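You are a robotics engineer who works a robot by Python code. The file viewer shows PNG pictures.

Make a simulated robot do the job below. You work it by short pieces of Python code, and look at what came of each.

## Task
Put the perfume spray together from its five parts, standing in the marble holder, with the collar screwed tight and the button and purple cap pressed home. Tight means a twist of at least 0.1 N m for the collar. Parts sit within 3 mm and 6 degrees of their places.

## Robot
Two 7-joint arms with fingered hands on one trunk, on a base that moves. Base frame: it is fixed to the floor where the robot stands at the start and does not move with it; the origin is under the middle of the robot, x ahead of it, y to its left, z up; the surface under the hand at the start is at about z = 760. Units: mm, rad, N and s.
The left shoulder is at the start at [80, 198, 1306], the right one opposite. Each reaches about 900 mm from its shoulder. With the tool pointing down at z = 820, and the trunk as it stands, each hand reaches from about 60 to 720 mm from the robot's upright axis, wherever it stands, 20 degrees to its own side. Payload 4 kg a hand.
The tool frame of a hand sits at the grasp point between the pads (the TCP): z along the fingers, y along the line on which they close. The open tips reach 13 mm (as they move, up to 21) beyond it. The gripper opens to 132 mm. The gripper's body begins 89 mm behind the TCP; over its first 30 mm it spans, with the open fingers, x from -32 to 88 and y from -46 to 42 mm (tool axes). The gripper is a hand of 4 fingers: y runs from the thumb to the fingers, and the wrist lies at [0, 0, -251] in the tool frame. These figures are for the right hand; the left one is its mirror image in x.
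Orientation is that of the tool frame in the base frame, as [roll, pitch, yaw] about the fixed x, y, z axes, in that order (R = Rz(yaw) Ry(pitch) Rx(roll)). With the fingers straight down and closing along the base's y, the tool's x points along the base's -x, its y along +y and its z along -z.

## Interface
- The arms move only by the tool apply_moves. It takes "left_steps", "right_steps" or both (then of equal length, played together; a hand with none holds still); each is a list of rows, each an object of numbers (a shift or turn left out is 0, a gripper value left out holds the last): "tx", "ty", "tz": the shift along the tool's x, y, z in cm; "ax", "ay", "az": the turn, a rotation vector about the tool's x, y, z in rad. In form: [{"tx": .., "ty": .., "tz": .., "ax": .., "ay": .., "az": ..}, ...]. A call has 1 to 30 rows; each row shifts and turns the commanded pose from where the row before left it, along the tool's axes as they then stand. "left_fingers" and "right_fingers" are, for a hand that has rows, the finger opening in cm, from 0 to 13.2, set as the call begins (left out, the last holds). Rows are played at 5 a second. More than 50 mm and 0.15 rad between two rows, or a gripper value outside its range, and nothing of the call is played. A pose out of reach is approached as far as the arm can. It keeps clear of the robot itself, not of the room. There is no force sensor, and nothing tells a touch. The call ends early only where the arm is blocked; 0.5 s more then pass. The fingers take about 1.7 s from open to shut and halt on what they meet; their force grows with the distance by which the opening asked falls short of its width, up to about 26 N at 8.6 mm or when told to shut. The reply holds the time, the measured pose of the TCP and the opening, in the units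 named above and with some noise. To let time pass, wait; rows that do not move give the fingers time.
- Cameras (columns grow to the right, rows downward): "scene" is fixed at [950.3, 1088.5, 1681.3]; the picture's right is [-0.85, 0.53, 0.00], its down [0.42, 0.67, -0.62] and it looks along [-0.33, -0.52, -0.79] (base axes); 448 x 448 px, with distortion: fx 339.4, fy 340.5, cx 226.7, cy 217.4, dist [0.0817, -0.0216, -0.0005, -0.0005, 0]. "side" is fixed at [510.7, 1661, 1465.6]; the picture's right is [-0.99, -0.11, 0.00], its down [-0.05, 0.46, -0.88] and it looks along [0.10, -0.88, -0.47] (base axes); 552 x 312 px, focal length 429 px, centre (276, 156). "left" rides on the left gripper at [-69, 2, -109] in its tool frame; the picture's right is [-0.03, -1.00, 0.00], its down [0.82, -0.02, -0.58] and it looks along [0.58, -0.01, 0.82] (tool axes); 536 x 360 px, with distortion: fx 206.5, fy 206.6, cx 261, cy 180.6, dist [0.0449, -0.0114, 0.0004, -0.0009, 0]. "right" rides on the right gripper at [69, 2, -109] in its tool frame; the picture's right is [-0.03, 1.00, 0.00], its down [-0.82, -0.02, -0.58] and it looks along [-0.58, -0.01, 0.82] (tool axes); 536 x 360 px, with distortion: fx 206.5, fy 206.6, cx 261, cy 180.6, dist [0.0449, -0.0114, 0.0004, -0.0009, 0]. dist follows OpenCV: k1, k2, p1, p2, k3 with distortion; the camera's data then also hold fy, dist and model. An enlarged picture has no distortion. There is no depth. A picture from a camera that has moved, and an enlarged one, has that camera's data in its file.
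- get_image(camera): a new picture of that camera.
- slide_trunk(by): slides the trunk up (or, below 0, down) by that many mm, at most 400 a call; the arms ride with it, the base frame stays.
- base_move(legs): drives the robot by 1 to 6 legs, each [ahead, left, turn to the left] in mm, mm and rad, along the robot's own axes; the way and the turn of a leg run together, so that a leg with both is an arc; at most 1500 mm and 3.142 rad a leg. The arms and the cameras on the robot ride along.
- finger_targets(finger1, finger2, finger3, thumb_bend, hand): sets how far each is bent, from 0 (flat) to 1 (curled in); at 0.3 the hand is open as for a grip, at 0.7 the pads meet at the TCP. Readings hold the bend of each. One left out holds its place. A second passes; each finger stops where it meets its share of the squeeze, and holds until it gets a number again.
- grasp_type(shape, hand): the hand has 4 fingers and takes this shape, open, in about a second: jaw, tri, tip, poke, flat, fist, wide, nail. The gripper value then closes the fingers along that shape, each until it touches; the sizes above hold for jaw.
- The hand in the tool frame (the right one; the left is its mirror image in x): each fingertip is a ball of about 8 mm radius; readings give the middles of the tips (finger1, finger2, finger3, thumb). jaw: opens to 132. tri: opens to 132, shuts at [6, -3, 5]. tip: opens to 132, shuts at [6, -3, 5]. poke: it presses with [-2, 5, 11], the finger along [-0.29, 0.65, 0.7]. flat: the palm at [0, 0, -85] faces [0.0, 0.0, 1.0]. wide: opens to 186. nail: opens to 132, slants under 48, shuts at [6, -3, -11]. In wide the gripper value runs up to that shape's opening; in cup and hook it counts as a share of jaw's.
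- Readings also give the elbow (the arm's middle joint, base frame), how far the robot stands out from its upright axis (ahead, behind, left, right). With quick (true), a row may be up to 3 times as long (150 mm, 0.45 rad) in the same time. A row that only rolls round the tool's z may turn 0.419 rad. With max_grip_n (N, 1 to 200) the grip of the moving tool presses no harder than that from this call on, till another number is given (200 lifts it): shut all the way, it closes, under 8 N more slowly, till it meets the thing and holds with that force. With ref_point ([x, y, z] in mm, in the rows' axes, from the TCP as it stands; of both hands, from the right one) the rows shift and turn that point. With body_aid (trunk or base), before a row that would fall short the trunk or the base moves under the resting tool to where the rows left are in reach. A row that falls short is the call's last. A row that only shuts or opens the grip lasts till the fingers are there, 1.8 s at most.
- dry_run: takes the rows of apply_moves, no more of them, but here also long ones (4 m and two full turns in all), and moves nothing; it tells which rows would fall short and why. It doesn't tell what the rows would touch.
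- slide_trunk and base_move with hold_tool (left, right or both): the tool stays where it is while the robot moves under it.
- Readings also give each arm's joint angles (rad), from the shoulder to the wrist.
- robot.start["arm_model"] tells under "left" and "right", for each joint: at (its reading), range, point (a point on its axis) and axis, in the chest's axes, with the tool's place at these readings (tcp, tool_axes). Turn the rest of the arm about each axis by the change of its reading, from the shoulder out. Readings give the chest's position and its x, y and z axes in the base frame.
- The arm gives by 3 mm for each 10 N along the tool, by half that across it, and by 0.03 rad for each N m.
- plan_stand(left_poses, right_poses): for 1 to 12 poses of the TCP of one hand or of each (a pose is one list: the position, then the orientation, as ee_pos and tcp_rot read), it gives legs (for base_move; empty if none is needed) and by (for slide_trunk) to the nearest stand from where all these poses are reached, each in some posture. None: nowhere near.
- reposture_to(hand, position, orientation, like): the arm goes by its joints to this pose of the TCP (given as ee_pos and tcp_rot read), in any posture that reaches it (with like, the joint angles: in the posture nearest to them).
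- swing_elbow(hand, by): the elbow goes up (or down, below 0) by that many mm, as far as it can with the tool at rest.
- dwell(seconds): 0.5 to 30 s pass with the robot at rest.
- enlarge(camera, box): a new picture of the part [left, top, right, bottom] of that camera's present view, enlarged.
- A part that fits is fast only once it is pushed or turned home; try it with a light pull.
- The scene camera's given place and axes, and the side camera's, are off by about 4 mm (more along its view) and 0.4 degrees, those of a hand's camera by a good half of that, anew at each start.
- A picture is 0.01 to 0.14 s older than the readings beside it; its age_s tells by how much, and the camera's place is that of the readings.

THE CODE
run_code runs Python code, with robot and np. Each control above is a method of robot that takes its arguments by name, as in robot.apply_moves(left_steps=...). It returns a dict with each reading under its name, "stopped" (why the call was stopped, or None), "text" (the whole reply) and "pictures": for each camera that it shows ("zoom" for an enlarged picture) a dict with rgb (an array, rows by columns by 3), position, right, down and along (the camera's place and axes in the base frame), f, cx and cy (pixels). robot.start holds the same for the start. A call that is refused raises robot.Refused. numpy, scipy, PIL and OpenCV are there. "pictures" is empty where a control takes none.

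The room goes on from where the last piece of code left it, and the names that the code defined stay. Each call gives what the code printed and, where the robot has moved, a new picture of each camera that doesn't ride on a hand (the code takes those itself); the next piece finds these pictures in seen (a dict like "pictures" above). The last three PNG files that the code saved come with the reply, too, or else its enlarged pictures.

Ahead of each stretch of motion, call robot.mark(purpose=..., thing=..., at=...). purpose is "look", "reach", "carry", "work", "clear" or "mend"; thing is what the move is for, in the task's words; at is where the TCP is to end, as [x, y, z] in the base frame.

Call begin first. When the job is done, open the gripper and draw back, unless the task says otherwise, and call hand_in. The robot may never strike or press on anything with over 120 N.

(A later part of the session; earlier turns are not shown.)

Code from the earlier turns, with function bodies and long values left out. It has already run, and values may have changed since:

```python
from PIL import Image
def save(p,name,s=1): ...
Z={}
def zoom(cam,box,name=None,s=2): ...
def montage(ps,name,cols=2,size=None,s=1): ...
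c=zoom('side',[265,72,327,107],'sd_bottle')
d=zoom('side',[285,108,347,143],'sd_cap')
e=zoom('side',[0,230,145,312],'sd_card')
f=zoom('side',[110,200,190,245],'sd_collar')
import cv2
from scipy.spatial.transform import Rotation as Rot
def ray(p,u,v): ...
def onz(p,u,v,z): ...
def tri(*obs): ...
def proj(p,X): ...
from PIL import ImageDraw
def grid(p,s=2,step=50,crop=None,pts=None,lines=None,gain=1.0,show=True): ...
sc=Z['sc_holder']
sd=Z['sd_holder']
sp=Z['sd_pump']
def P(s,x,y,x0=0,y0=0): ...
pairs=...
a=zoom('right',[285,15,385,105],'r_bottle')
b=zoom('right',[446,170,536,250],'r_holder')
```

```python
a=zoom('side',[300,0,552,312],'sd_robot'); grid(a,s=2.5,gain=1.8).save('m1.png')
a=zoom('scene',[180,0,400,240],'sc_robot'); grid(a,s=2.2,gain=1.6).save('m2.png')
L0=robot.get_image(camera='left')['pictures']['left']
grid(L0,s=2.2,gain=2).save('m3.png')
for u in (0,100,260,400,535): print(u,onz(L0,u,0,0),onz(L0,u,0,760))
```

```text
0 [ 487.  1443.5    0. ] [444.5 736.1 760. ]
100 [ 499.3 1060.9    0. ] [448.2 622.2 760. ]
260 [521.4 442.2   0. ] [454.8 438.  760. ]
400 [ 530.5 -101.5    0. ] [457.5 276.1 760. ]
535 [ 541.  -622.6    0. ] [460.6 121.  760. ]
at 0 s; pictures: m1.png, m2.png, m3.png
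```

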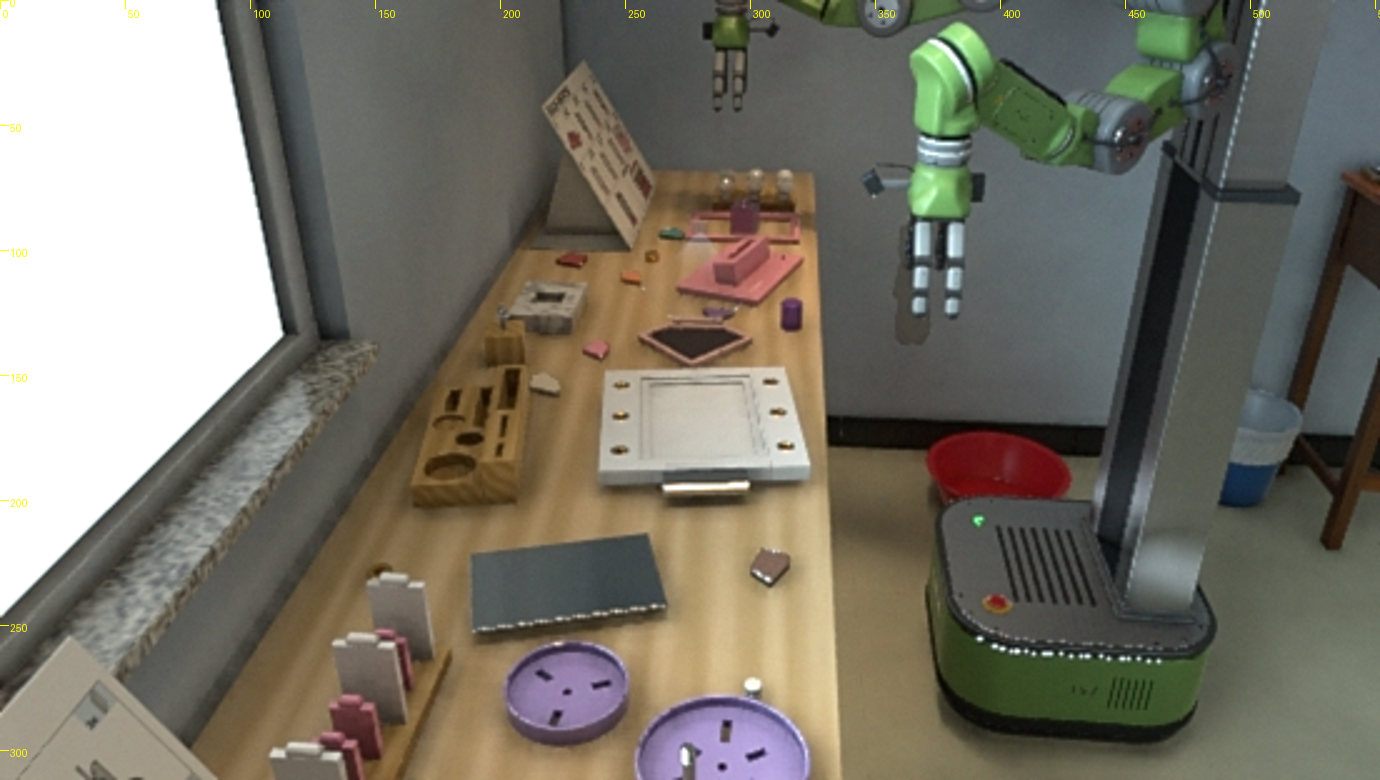

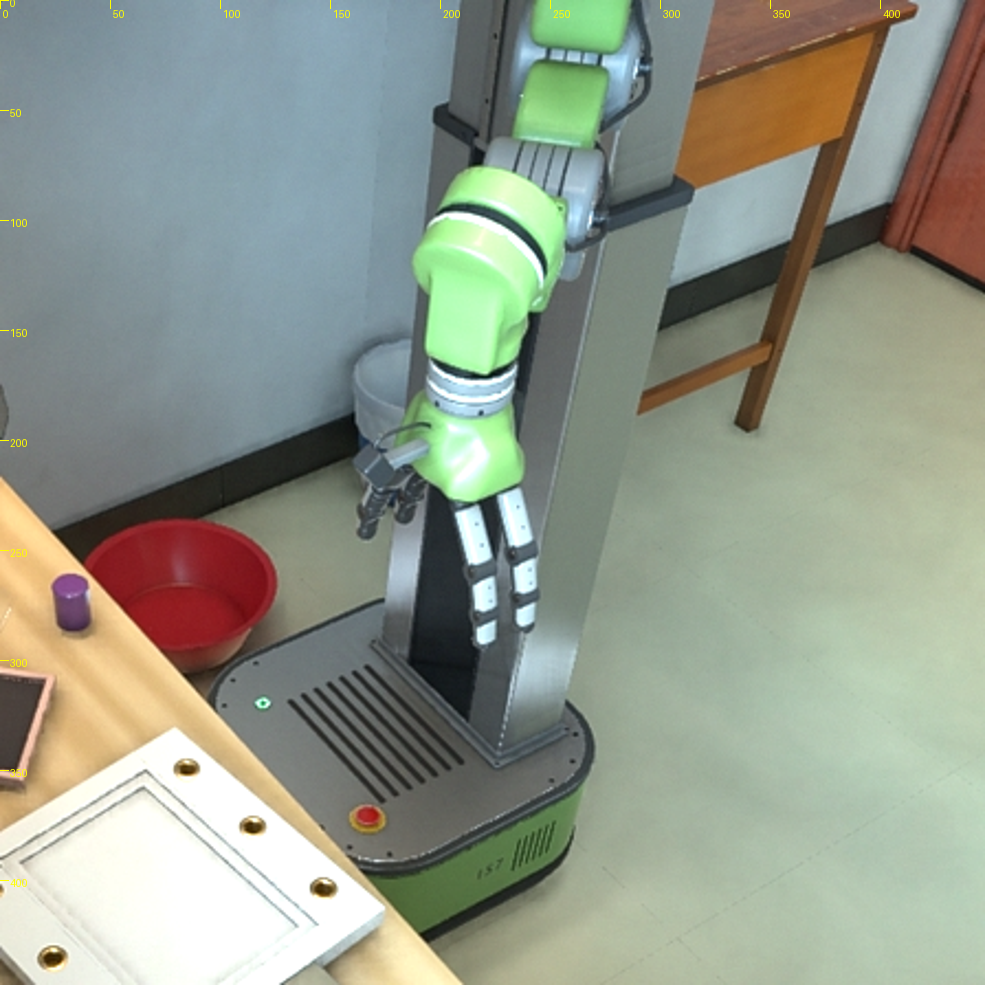

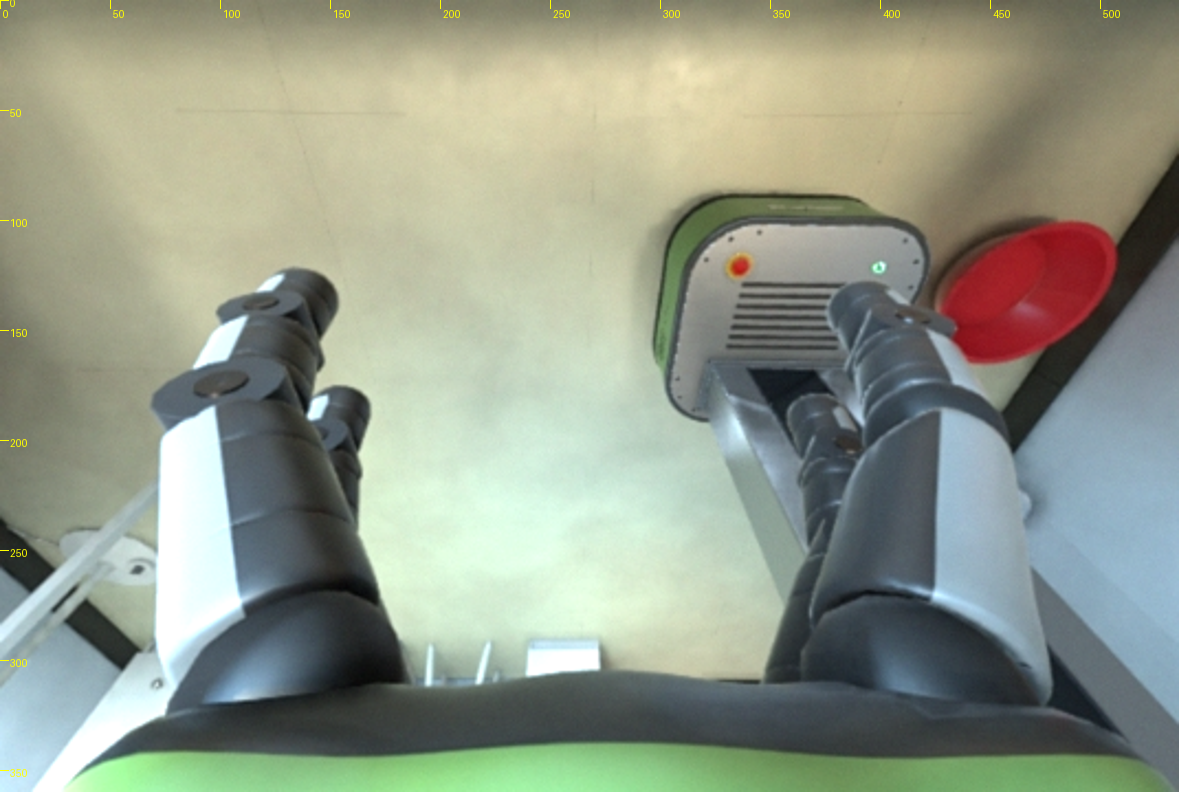

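```python
SC=robot.get_image(camera='scene')['pictures']['scene']; SD=robot.get_image(camera='side')['pictures']['side']
R0=robot.get_image(camera='right')['pictures']['right']
p=Z['sd_robot']
for q in [(815,173),(828,420),(842,770)]: print('near edge',onz(p,*P(2.5,*q),764))
for q in [(540,210),(420,400),(200,740)]: print('far edge',onz(p,*P(2.5,*q),764))
p=Z['r_holder']
for q in [(345,631),(1070,613)]: print('far edge r',onz(p,*P(2,*q),762))
print('holder top r', [tri((Z['r_holder'],*P(2,*a)),(sc,*P(2.5,*b)),(sd,*P(2,*c))) for a,b,c in [((684,232),(527,101),(886,141)),((455,543),(135,259),(463,130))]])
print('holder top r-sc', [tri((Z['r_holder'],*P(2,*a)),(sc,*P(2.5,*b))) for a,b,c in [((684,232),(527,101),(886,141)),((455,543),(135,259),(463,130))]])
print('neck',tri((Z['r_bottle'],*P(2,562,381)),(Z['sc_bottle2'],*P(3,310,126,100,100)),(Z['sd_bottle'],*P(3,1092-750,203,180,0))))
print('neck r-sc',tri((Z['r_bottle'],*P(2,562,381)),(Z['sc_bottle2'],*P(3,310,126,100,100))))
print('neck r-sd',tri((Z['r_bottle'],*P(2,562,381)),(Z['sd_bottle'],*P(3,1092-750,203,180,0))))
a=zoom('scene',[0,200,200,448],'sc_sill'); grid(a,s=2.2,gain=1.6).save('m1.png')
a=zoom('side',[0,100,200,240],'sd_sill'); grid(a,s=2.2,gain=1.6).save('m2.png')
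```

```text
near edge [ 487.3 -754.9  764. ]
near edge [463.2 400.9 764. ]
near edge [ 454.3 1003.2  764. ]
far edge [1050.5 -425.2  764. ]
far edge [1023.4  405.1  764. ]
far edge [1007.6 1029.7  764. ]
far edge r [1035.2   63.3  762. ]
far edge r [1032.8  261.5  762. ]
holder top r [(array([861.1,  31.4, 792. ]), [3.89, 4.59, 2.39]), (array([960.6,  34.1, 791.7]), [3.39, 4.53, 2.04])]
holder top r-sc [(array([862.1,  32.7, 790.5]), [3.94, 3.94]), (array([961.2,  35. , 790.4]), [3.78, 3.78])]
neck (array([ 621. , -316.9,  831.6]), [3.55, 4.8, 3.7])
neck r-sc (array([ 621.5, -316.3,  827.6]), [3.25, 3.25])
neck r-sd (array([ 622. , -319.4,  834.7]), [1.85, 1.85])
at 0 s; pictures: m1.png, m2.png
```

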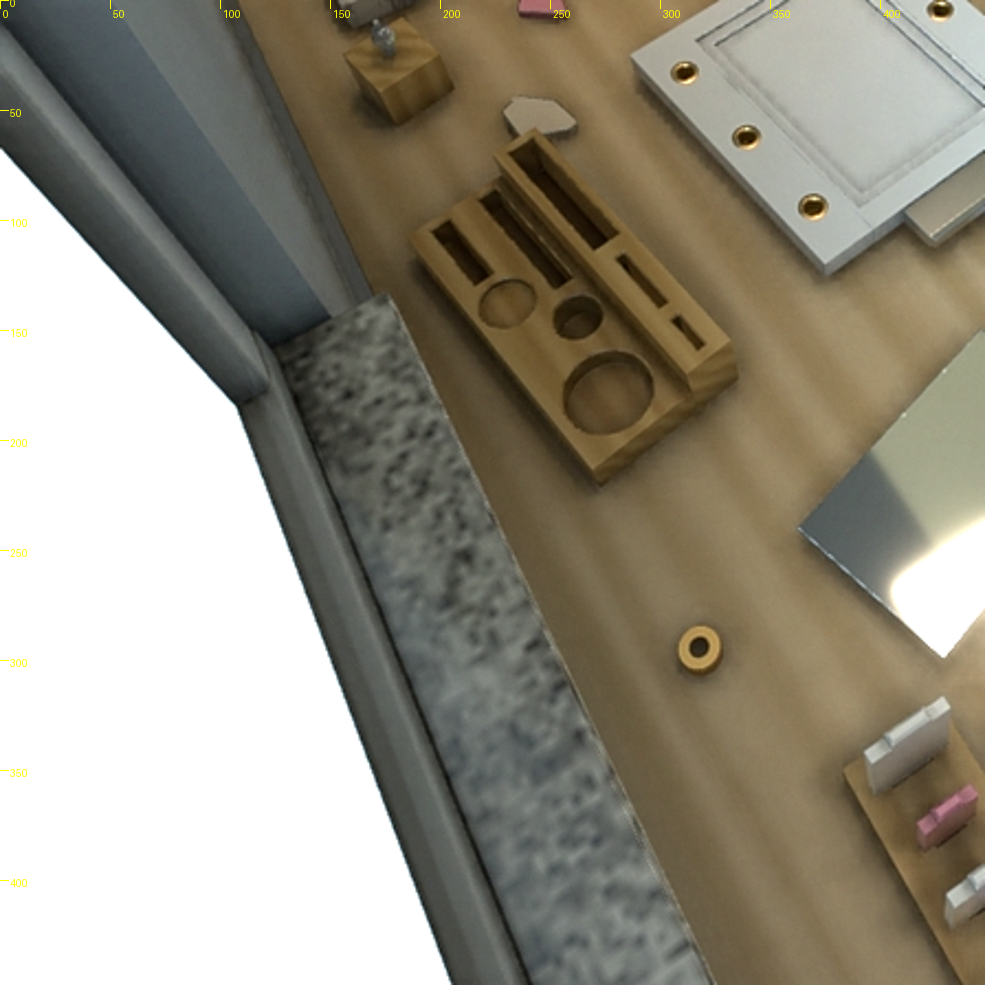

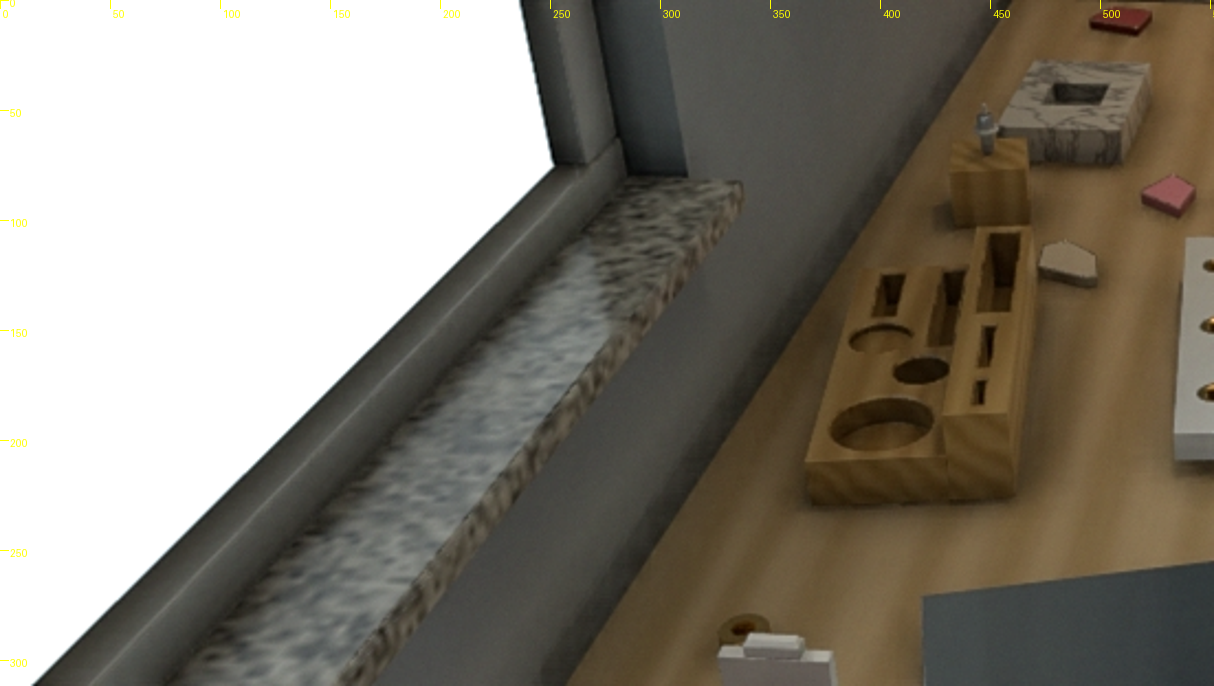

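```python
r=robot.get_image(camera='right'); print(r.keys()); print(r['text'][:600])
ps=[robot.get_image(camera='right')['pictures']['right'] for i in range(4)]
for p in ps: print(np.round(p['position'],2).tolist(),np.round(p['along'],4).tolist())
def Rm(rpy): return Rot.from_euler('xyz',rpy).as_matrix()
st=robot.start
tips={}
for h in ('left','right'):
    tips[h]=np.array(st[h+'_ee_pos'])+np.array(st[h+'_fingertips'])@Rm(st[h+'_tcp_rot']).T
    print(h,tips[h],proj(SC,tips[h]),proj(SD,tips[h]))
a=zoom('scene',[245,105,320,180],'sc_lt');b=zoom('scene',[55,0,130,75],'sc_rt')
c=zoom('side',[330,90,422,142],'sd_lt');d=zoom('side',[250,10,342,62],'sd_rt')
montage([grid(a,gain=1.6,pts=proj(a,tips['left']),s=1.8),grid(b,gain=1.6,pts=proj(b,tips['right']),s=1.8)],'m1.png')
montage([grid(c,gain=1.8,pts=proj(c,tips['left'])),grid(d,gain=1.8,pts=proj(d,tips['right']))],'m2.png',cols=1)
```

```text
dict_keys(['stopped', 'text', 'taken', 'pictures'])
taken
[592.3, -408.0, 1111.5] [0.5761, -0.0147, -0.8173]
[592.3, -408.0, 1111.5] [0.5761, -0.0147, -0.8173]
[592.3, -408.0, 1111.5] [0.5761, -0.0147, -0.8173]
[592.3, -408.0, 1111.5] [0.5761, -0.0147, -0.8173]
left [[374.7 510.1 968.1]
 [337.1 510.2 968. ]
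 [337.8 361.8 968.8]
 [373.3 362.8 968.5]] [[285.2 157.3]
 [294.8 152.9]
 [266.4 127.5]
 [257.9 131.3]] [[366.4 125.9]
 [379.7 126.5]
 [374.5 107.4]
 [363.2 107.2]]
right [[ 642.5 -337.5  998.2]
 [ 678.8 -337.4  997.2]
 [ 677.9 -485.3  998.1]
 [ 642.5 -485.3  998.5]] [[101.6  51.6]
 [ 92.7  54.2]
 [ 80.4  38. ]
 [ 88.9  36. ]] [[294.3  44. ]
 [286.5  44. ]
 [289.2  36.9]
 [296.4  37. ]]
at 0 s; pictures: m1.png, m2.png
```

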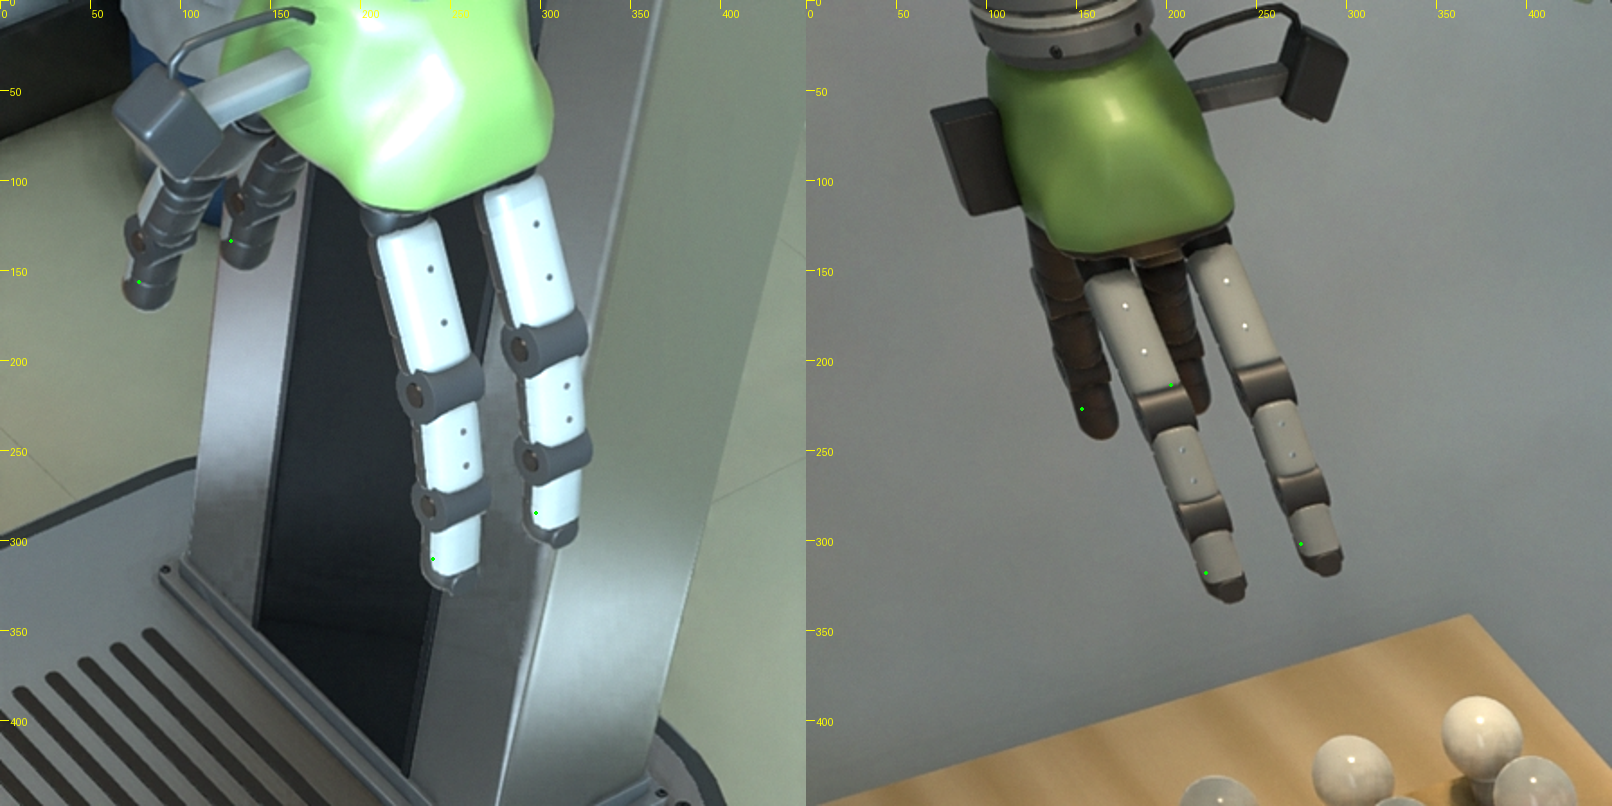

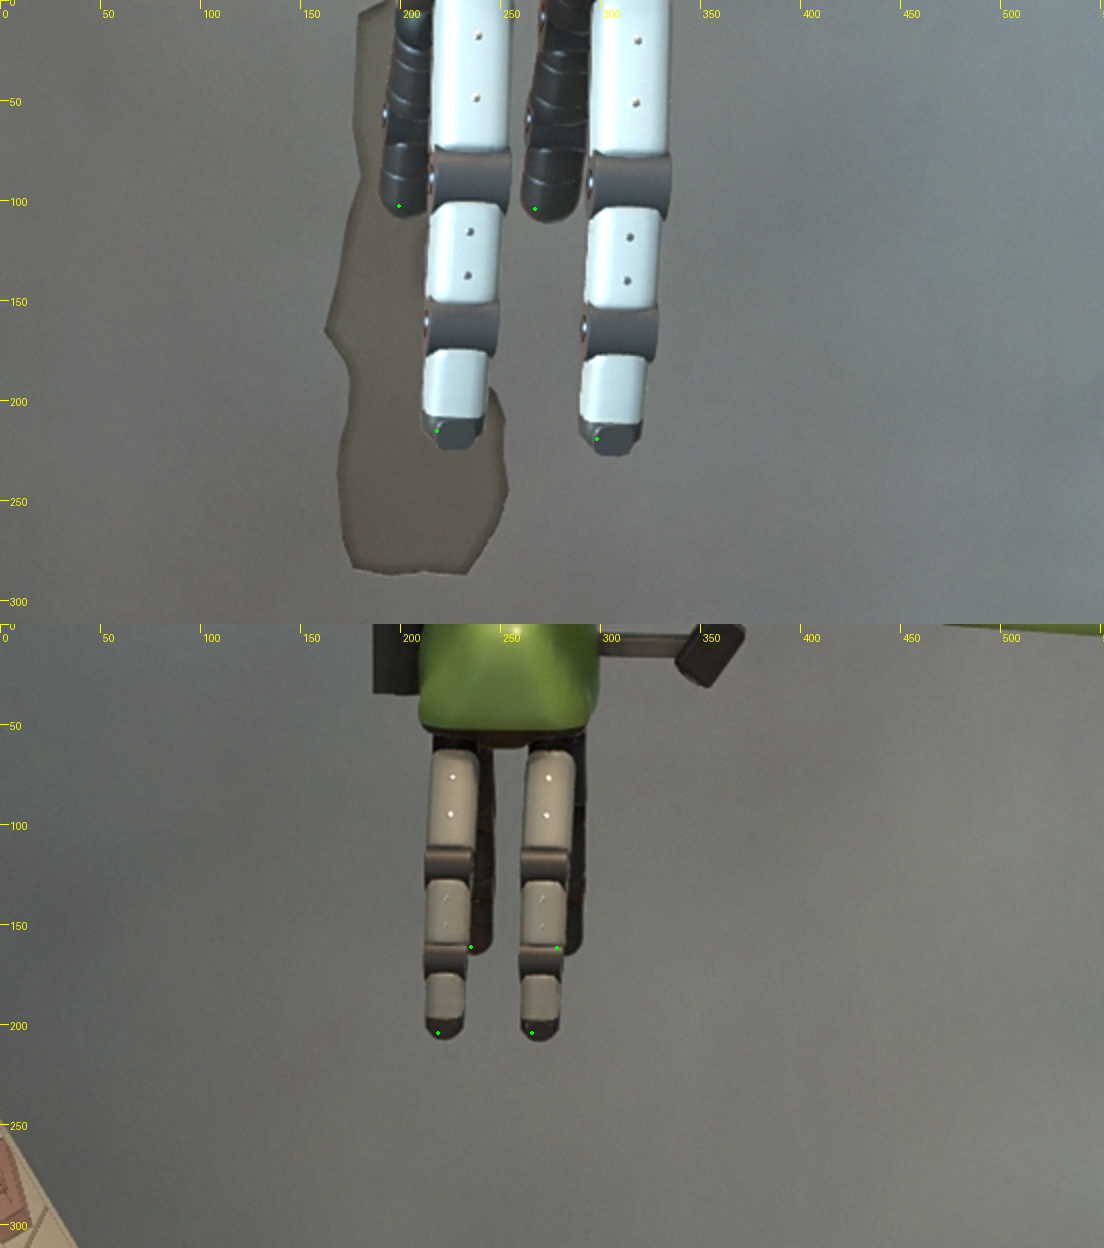

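```python
def circ3(c,r,p,n=40):
    # silhouette of a sphere
    o=np.array(p['position']);d=np.array(c)-o;D=np.linalg.norm(d);d/=D
    a=np.cross(d,[0.3,0.5,0.8]);a/=np.linalg.norm(a);b=np.cross(d,a)
    t=np.linspace(0,2*np.pi,n)
    return proj(p,np.array(c)-d*r*r/D+r*np.sqrt(1-r*r/D/D)*(np.outer(np.cos(t),a)+np.outer(np.sin(t),b)))
nomR=np.array([[18,74,5],[-18,74,5],[-18,-74,5],[18,-74,5.]]);nomL=nomR*[-1,1,1]
tipsN={'right':np.array(st['right_ee_pos'])+nomR@Rm(st['right_tcp_rot']).T,'left':np.array(st['left_ee_pos'])+nomL@Rm(st['left_tcp_rot']).T}
for h,p0,fn in (('right',R0,'m1.png'),('left',L0,'m2.png')):
    ims=[]
    for i in range(4):
        u,v=proj(p0,tipsN[h][i]); 
        a=zoom(h,[int(u-45),int(v-30),int(u+45),int(v+30)],f'{h}_tip{i}')
        ims.append(grid(a,s=1.4,gain=2,lines=[circ3(tipsN[h][i],8,a)],pts=[proj(a,tipsN[h][i])]))
    montage(ims,fn)
```

```text
at 0 s; pictures: m1.png, m2.png
```

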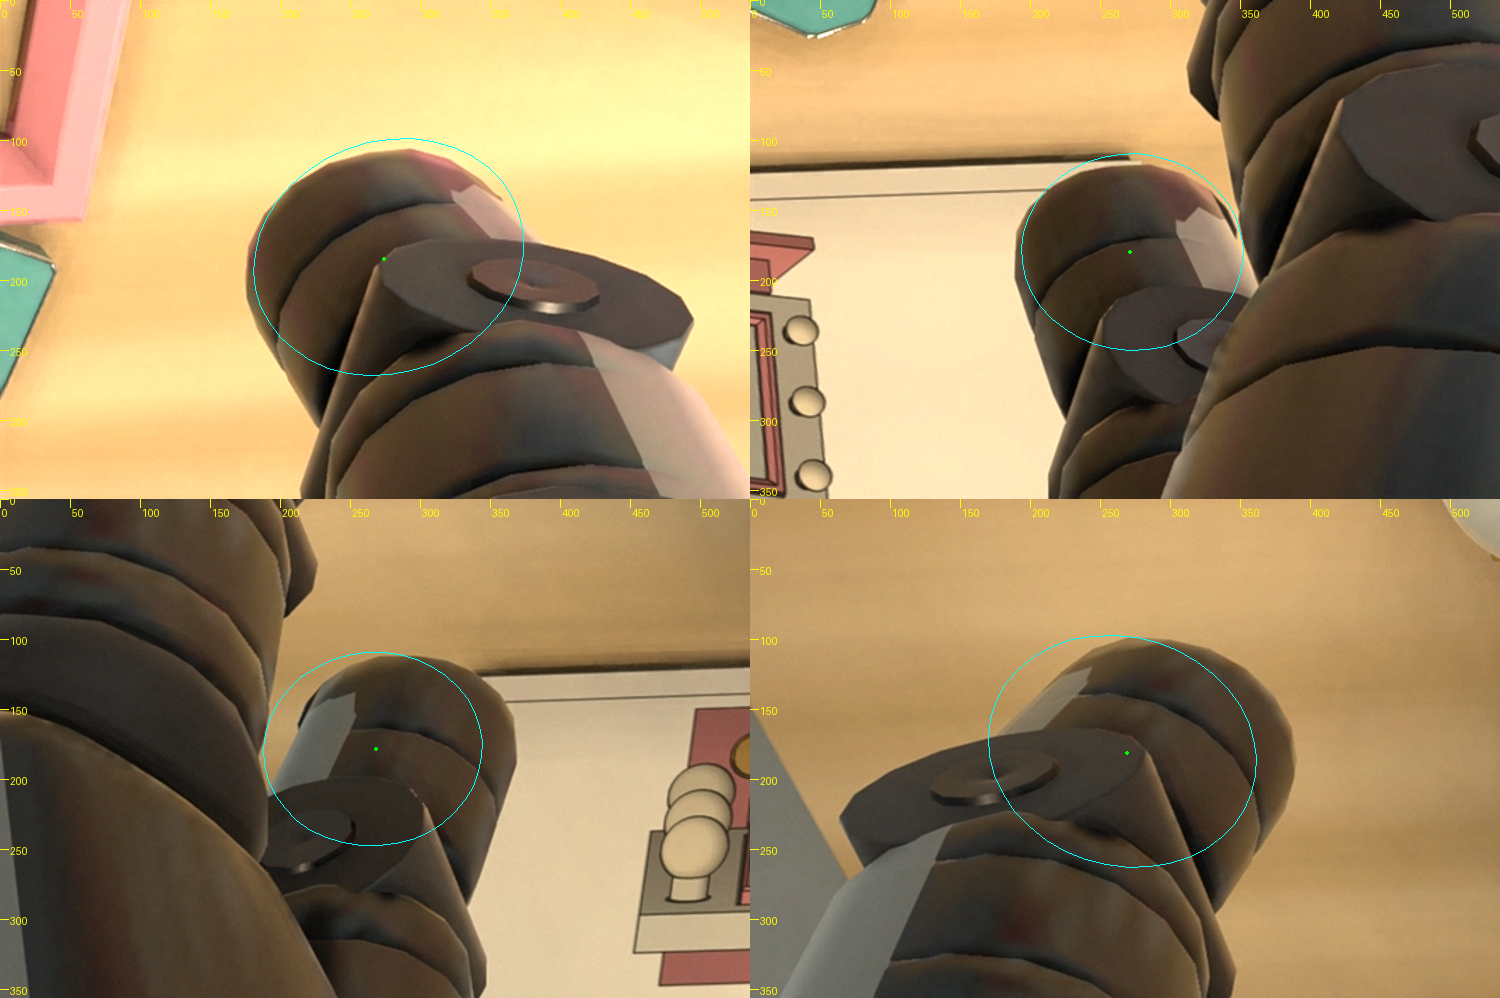

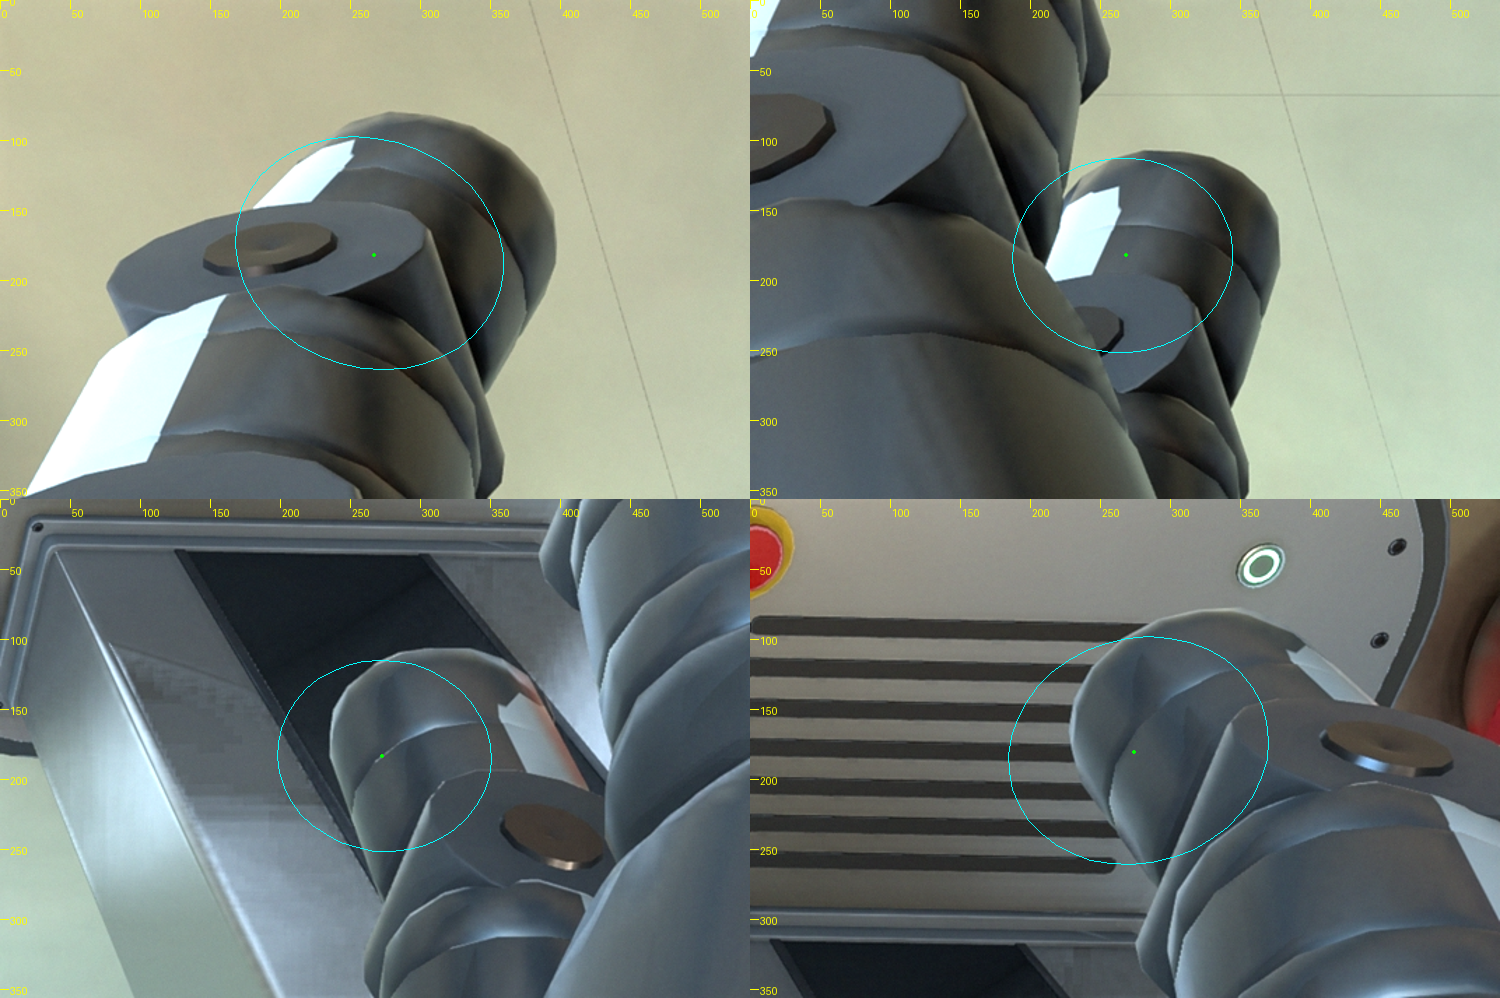

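```python
a=zoom('right',[240,80,360,160],'r_frame'); b=zoom('right',[380,50,536,190],'r_base')
c=zoom('scene',[85,85,175,175],'sc_frame'); d=zoom('side',[240,80,332,132],'sd_frame')
montage([grid(a,gain=1.4),grid(b,gain=1.4)],'m1.png',cols=1)
grid(c,gain=1.4,s=2.5).save('m2.png'); grid(d,gain=1.6,s=2.5).save('m3.png')
```

```text
at 0 s; pictures: m1.png, m2.png, m3.png
```

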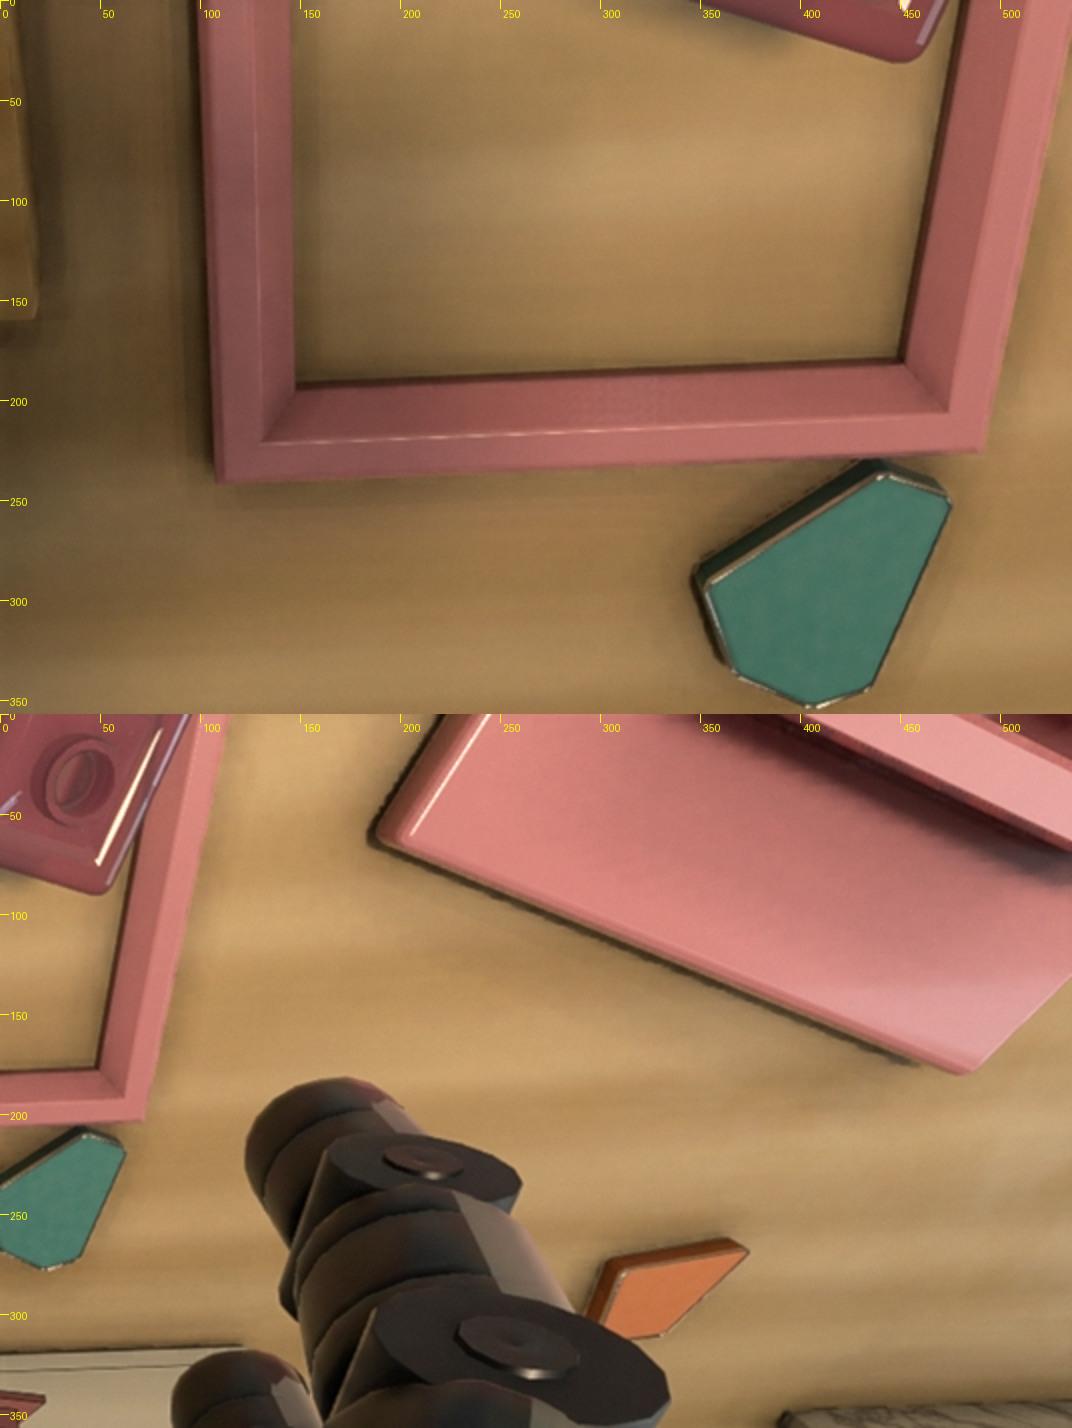

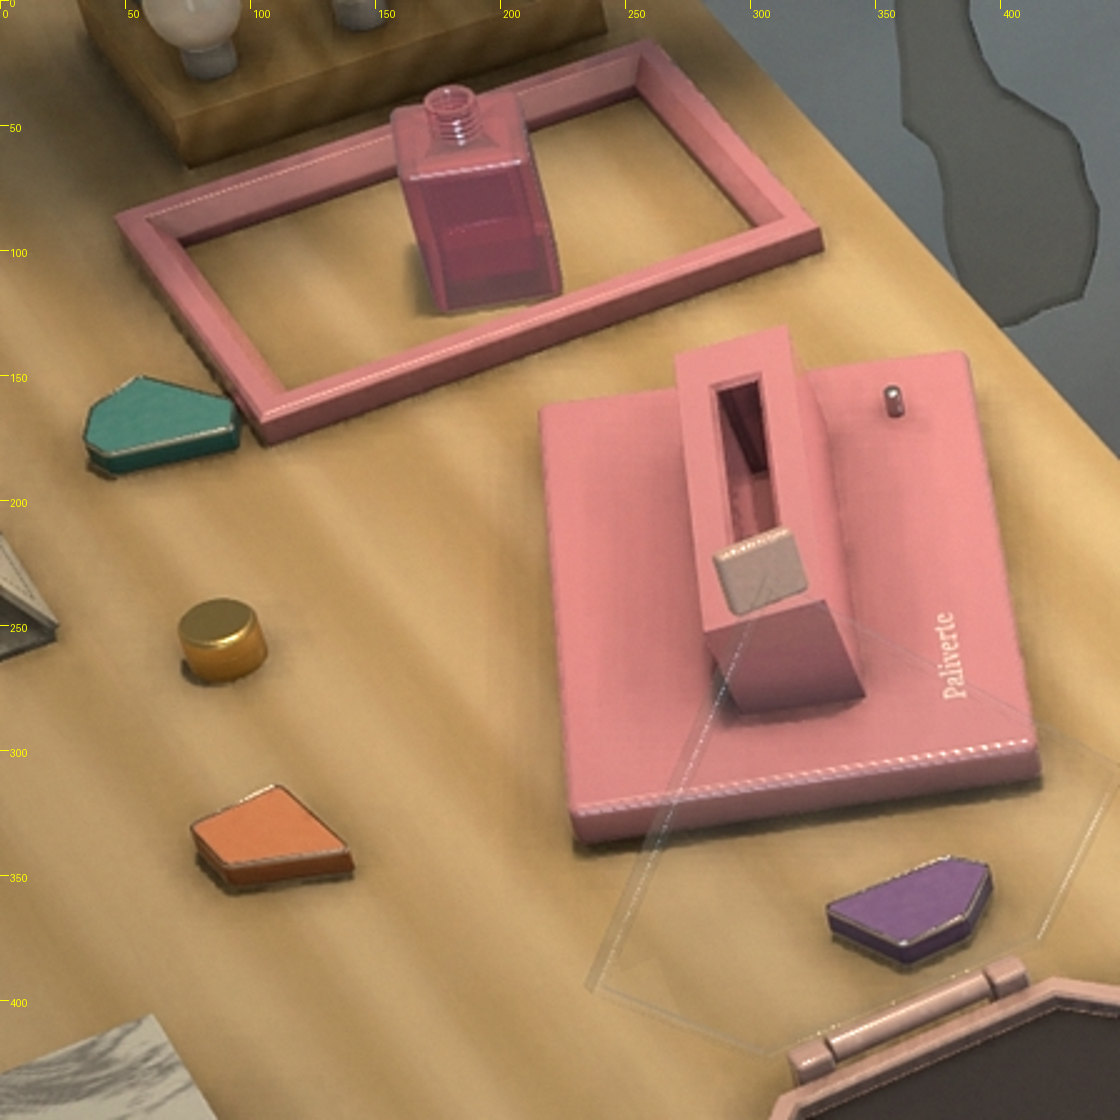

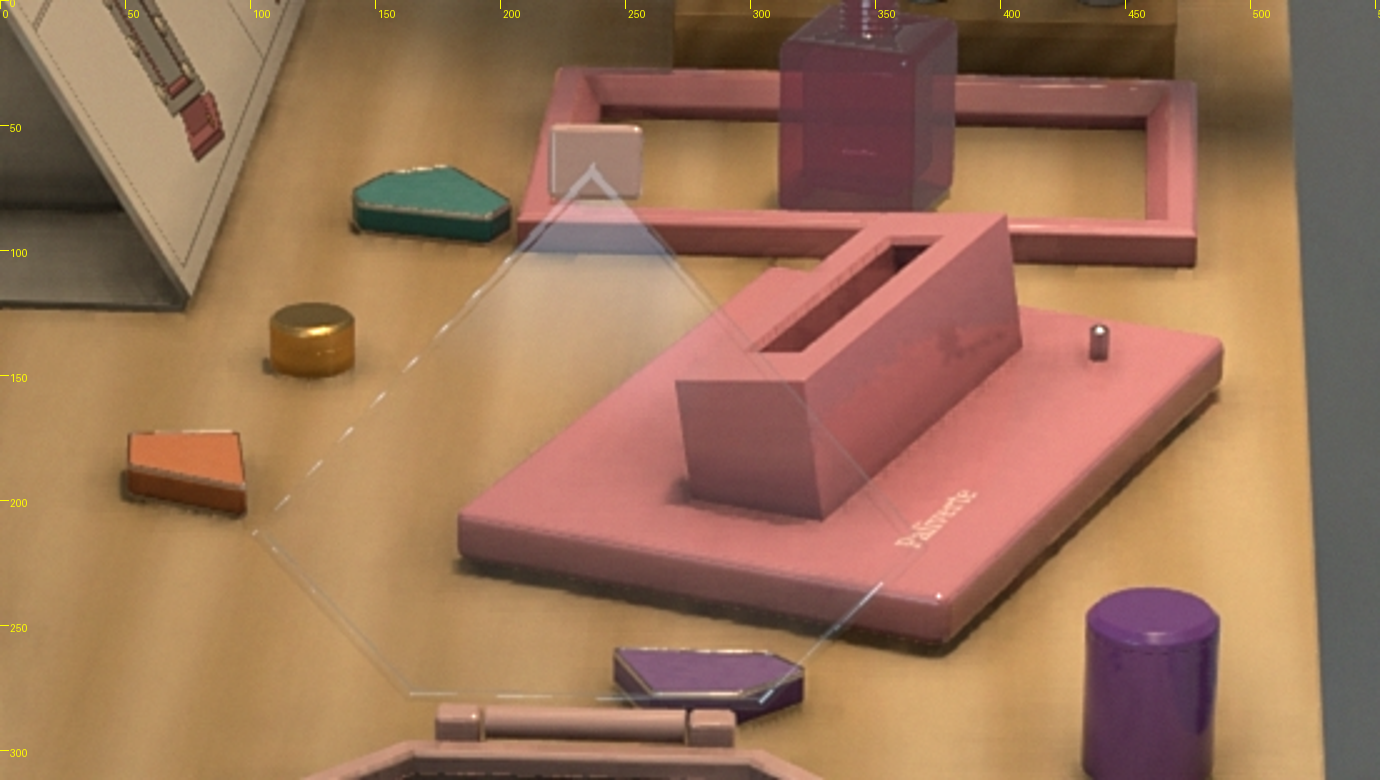

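```python
from scipy.optimize import least_squares
CAMS=['scene','side','right','left']
CORR={c:np.zeros(6) for c in CAMS}
def fix(p,cam=None,c=None,extra=None):
    cam=cam or p['cam']
    c=CORR[cam] if c is None else c
    A=np.array([p['right'],p['down'],p['along']],float).T
    U,_,Vt=np.linalg.svd(A);A=U@Vt
    pos=np.array(p['position'],float)+A@c[:3]
    A2=A@Rot.from_rotvec(c[3:]).as_matrix()
    if extra is not None:
        pos=pos+extra[:3]; A2=Rot.from_rotvec(extra[3:]).as_matrix()@A2
    q=dict(p);q['position']=pos;q['right'],q['down'],q['along']=A2.T
    return q
for k,p in Z.items():
    p['cam']={'sc':'scene','sd':'side','r':'right','right':'right','left':'left'}[k.split('_')[0]]
    p['pose']=None if p['cam'] in('scene','side') else p['cam']+'0'
OBS=[];KNOWN={};SIL=[]
def ob(name,key,s,x,y,x0=0,y0=0,sig=1.0): OBS.append((name,Z[key],*P(s,x,y,x0,y0),sig))
for k,(a,b) in pairs.items():
    ob(k,'sc_holder',2.5,*a);ob(k,'sd_holder',2,*b)
ob('h_far_r','r_holder',2,684,232);ob('h_far_l','r_holder',2,455,543)
ob('p_near_l','r_holder',2,915,461,sig=1.5);ob('p_near_r','r_holder',2,1062,303,sig=2)
ob('neck0','r_bottle',2,562,381);ob('neck0','sc_bottle2',3,310,126,100,100);ob('neck0','sd_bottle',3,342,203,180,0)
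ob('btn','sc_btn',1.3,307,294);ob('btn','sd_btn',1.2,335,188)
ob('cap','sc_cap',1.3,298,850-582);ob('cap','sd_cap',1.2,1002-662,513-374)
ob('collar','sc_collar',1.3,870-582,861-582);ob('collar','sd_collar',1.2,1008-662,984-748)
ob('fr1','r_frame',2,262,442);ob('fr1','sc_frame',2.5,146,220);ob('fr1','sd_frame',2.5,588,76,sig=2)
ob('fr2','r_frame',2,950,411);ob('fr2','sc_frame',2.5,273,410,sig=1.5)
ob('fr3','r_frame',2,296,390);ob('fr3','sc_frame',2.5,180,238);ob('fr3','sd_frame',2.5,601,106)
ob('teal1','r_frame',2,706,589);ob('teal1','sc_frame',2.5,140,377);ob('teal1','sd_frame',2.5,449,167)
ob('or1','r_base',2,748,1250-714);ob('or1','sc_frame',2.5,349,849);ob('or1','sd_frame',2.5,245,483)
ob('or2','r_base',2,623,1272-714);ob('or2','sc_frame',2.5,277,785);ob('or2','sd_frame',2.5,239,432)
ob('st1','sc_frame',2.5,787,325);ob('st1','sd_frame',2.5,1006,214)
ob('st2','sc_frame',2.5,865,695);ob('st2','sd_frame',2.5,822,520)
for h in('left','right'):
    for i in range(4): KNOWN[f'{h}{i}']=(tipsN[h][i],0.7)
ob('left3','sc_lt',1.8,148,285,sig=1.5);ob('left2','sc_lt',1.8,245,245,sig=1.5)
ob('left3','sd_lt',2,406,190,sig=1.5);ob('left2','sd_lt',2,549,194,sig=1.5)
ob('right2','sc_rt',1.8,292,418,sig=1.5);ob('right2','sd_rt',2,476,313,sig=1.5);ob('right3','sd_rt',2,566,314,sig=1.5)
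ob('right0','sd_rt',2,539,398,sig=2);ob('right1','sd_rt',2,444,396,sig=2)
ob('left0','sd_lt',2,454,418,sig=3);ob('left1','sd_lt',2,612,425,sig=3)
# fingertip silhouettes in the hand cameras (display coords in the montage)
sil={'right_tip0':[(408,149),(330,168),(262,218),(247,275)],'right_tip1':[(1135-750,165),(1065-750,177),(1023-750,212),(1015-750,265)],
'right_tip2':[(410,656-499),(462,668-499),(505,704-499),(516,745-499)],'right_tip3':[(1147-750,638-499),(1220-750,657-499),(1278-750,708-499),(1295-750,765-499)],
'left_tip0':[(398,112),(480,133),(540,185),(556,245)],'left_tip1':[(1165-750,150),(1222-750,161),(1268-750,200),(1279-750,245)],
'left_tip2':[(440,648-499),(385,657-499),(340,695-499),(330,745-499)],'left_tip3':[(1230-750,608-499),(1150-750,626-499),(1088-750,675-499),(1070-750,730-499)]}
for k,L in sil.items():
    h,i=k.split('_tip')
    for q in L: SIL.append((Z[k],*P(1.4,*q),tipsN[h][int(i)]))
PTS={}
def BA(verbose=True):
    names=sorted({o[0] for o in OBS}); poses=sorted({o[1]['pose'] for o in OBS if o[1]['pose']})
    X0=[]
    for n in names:
        oo=[(fix(o[1]),o[2],o[3]) for o in OBS if o[0]==n]
        X0.append(KNOWN[n][0] if n in KNOWN else (PTS[n] if n in PTS else tri(*oo)[0]))
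    x0=np.concatenate([np.concatenate([CORR[c] for c in CAMS]),np.zeros(3),np.zeros(6*len(poses)),np.ravel(X0)])
    pri={'scene':[3,3,6,.005,.005,.005],'side':[3,3,6,.005,.005,.005],'right':[1.8,1.8,3,.003,.003,.003],'left':[1.8,1.8,3,.003,.003,.003]}
    def unpack(x):
        C={c:x[6*i:6*i+6] for i,c in enumerate(CAMS)};sh=x[24:27]
        E={n:x[27+6*i:33+6*i] for i,n in enumerate(poses)}
        Xs=x[27+6*len(poses):].reshape(-1,3);return C,sh,E,dict(zip(names,Xs))
    def res(x,detail=False):
        C,sh,E,X=unpack(x);r=[];cache={};det=[]
        def F(p):
            if id(p) not in cache: cache[id(p)]=fix(p,c=C[p['cam']],extra=E.get(p['pose']))
            return cache[id(p)]
        for n,p,u,v,s in OBS:
            e=(proj(F(p),X[n])-[u,v]);r+=list(e/s);det.append((n,p['cam'],p['pose'],e))
        for p,u,v,c in SIL:
            o,d=ray(fix(p,c=C[p['cam']]),u,v);w=c+[0,0,sh[1]]-o
            r.append((np.linalg.norm(w-d*(w@d))-8-sh[0])/0.25)
        for c in CAMS:r+=list(C[c]/pri[c])
        for n in poses:r+=list(E[n]/[.35,.35,.35,.0012,.0012,.0012])
        r+=list(sh/[.6,.6,.6])
        for n in names:
            if n in KNOWN:r+=list((X[n]-KNOWN[n][0])/KNOWN[n][1])
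        return det if detail else np.array(r)
    s=least_squares(res,x0,loss='soft_l1',f_scale=2,x_scale='jac')
    C,sh,E,X=unpack(s.x)
    for c in CAMS:CORR[c]=C[c].copy()
    PTS.update(X); EXTRA.update(E)
    if verbose:
        print('cost',s.cost,'n',len(s.fun),'shape',np.round(sh,2).tolist())
        for c in CAMS:print(c,np.round(C[c][:3],2).tolist(),np.round(np.degrees(C[c][3:]),2).tolist())
        for d in res(s.x,True):
            if np.abs(d[3]).max()>2.5:print('  res',d)
EXTRA={}
BA()
for n,X in PTS.items():print(n,X)
```

```text
cost 27.231726353249893 n 231 shape [0.65, -0.13, -0.0]
scene [-0.21, -0.05, -1.05] [0.06, -0.19, 0.01]
side [-1.75, 0.84, 2.64] [-0.07, -0.06, 0.22]
right [-1.07, -0.64, -2.08] [0.07, -0.0, -0.15]
left [-3.95, 0.73, 1.94] [0.1, -0.06, 0.12]
  res ('fr1', 'side', None, array([-2.8,  0.3]))
blk_fl [974.4 240.7 807.8]
blk_fr [920.2 227.8 808. ]
blk_nl [961.2 294.2 807.3]
blk_nr [907.9 280.6 806.9]
btn [537.  922.9 773.6]
cap [522.1 112.8 804.1]
collar [934.8 797.5 774.2]
fr1 [ 723.6 -398.6  773.1]
fr2 [ 722.1 -267.5  769.7]
fr3 [ 716.2 -391.9  765.9]
h_far_l [962.6  34.2 791.4]
h_far_r [862.9  31.2 791.5]
h_near_r [859.7 171.2 791.2]
h_near_r_bot [860.3 171.3 761.2]
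left0 [373.9 510.2 968.3]
left1 [337.7 510.3 968.4]
left2 [337.6 362.2 968.8]
left3 [374.2 362.1 968.7]
neck0 [ 622.5 -318.9  830.2]
or1 [782.9 -34.2 770.7]
or2 [791.  -74.7 770.8]
p_far_l [936.5  80.9 792.6]
p_far_r [886.2  76.5 791.5]
p_near_l [934.7 127.6 791.5]
p_near_r [885.2 126.9 792. ]
right0 [ 642.  -337.1  998.1]
right1 [ 678.1 -337.1  998. ]
right2 [ 678.1 -485.1  998.1]
right3 [ 641.8 -485.1  998.2]
st1 [ 572.  -146.7  819.6]
st2 [615.7  -4.5 779.1]
stem_top [941.  260.8 848. ]
teal1 [ 757.2 -309.4  771.4]
at 0 s; pictures: none, as the robot has not moved
```

```python
def Rz(a): return Rot.from_euler('z',a).as_matrix()
def boxlines(c,w,d,z0,z1,yaw):
    q=np.array([[w/2,d/2,0],[-w/2,d/2,0],[-w/2,-d/2,0],[w/2,-d/2,0],[w/2,d/2,0]])@Rz(yaw).T+[c[0],c[1],0]
    return [q+[0,0,z0],q+[0,0,z1]]+[np.array([k+[0,0,z0],k+[0,0,z1]]) for k in q[:4]]
def circ(c,r,z=None,n=48):
    t=np.linspace(0,2*np.pi,n);z=c[2] if z is None else z
    return np.stack([c[0]+r*np.cos(t),c[1]+r*np.sin(t),z+0*t],1)
def over(p,L,**k): 
    q=fix(p,extra=EXTRA.get(p.get('pose')));return grid(p,lines=[proj(q,l) for l in L],**k)
q=fix(Z['r_bottle'],extra=EXTRA['right0'])
for z in (812,815,818):
    E=[onz(q,*P(2,*a),z) for a in [(505,170),(720,242),(735,288),(612,547),(575,561),(372,498),(355,465),(455,190)]]
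    print(z,[np.round(np.degrees(np.arctan2(*(E[i+1]-E[i])[[1,0]])),1) for i in (0,2,4,6)])
    print(np.array(E))
E=[onz(q,*P(2,*a),762) for a in [(383,180),(300,425)]];print(E,np.degrees(np.arctan2(*(E[1]-E[0])[[1,0]])))
B=dict(c=[622.5,-318.9],w=46,d=38,yaw=np.radians(-19.5))
L=boxlines(B['c'],B['w'],B['d'],760,817,B['yaw'])+[circ(B['c'],8,830.2),circ(B['c'],6,830.2)]
montage([over(Z['sc_bottle2'],L,gain=1.3,crop=(100,100,350,350),s=3),over(Z['sd_bottle'],L,gain=1.5,crop=(180,0,430,250),s=3)],'m2.png',cols=2)
over(Z['r_bottle'],L,gain=1.5).save('m1.png')
```

```text
812 [np.float64(73.9), np.float64(-17.3), np.float64(-106.5), np.float64(163.9)]
[[ 596.7 -326.6  812. ]
 [ 606.5 -292.8  812. ]
 [ 612.5 -289.1  812. ]
 [ 648.7 -300.4  812. ]
 [ 650.7 -306.   812. ]
 [ 640.4 -340.8  812. ]
 [ 635.5 -344.2  812. ]
 [ 599.  -333.6  812. ]]
815 [np.float64(73.9), np.float64(-17.3), np.float64(-106.5), np.float64(163.9)]
[[ 596.7 -327.5  815. ]
 [ 606.3 -294.   815. ]
 [ 612.3 -290.3  815. ]
 [ 648.1 -301.4  815. ]
 [ 650.1 -307.1  815. ]
 [ 639.9 -341.5  815. ]
 [ 635.1 -344.8  815. ]
 [ 598.9 -334.4  815. ]]
818 [np.float64(73.9), np.float64(-17.3), np.float64(-106.5), np.float64(163.9)]
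[[ 596.6 -328.3  818. ]
 [ 606.2 -295.1  818. ]
 [ 612.1 -291.5  818. ]
 [ 647.6 -302.5  818. ]
 [ 649.5 -308.1  818. ]
 [ 639.4 -342.2  818. ]
 [ 634.6 -345.4  818. ]
 [ 598.9 -335.1  818. ]]
[array([ 598.7, -333.7,  762. ]), array([ 636. , -344.3,  762. ])] -15.864868143816349
at 0 s; pictures: m2.png, m1.png
```

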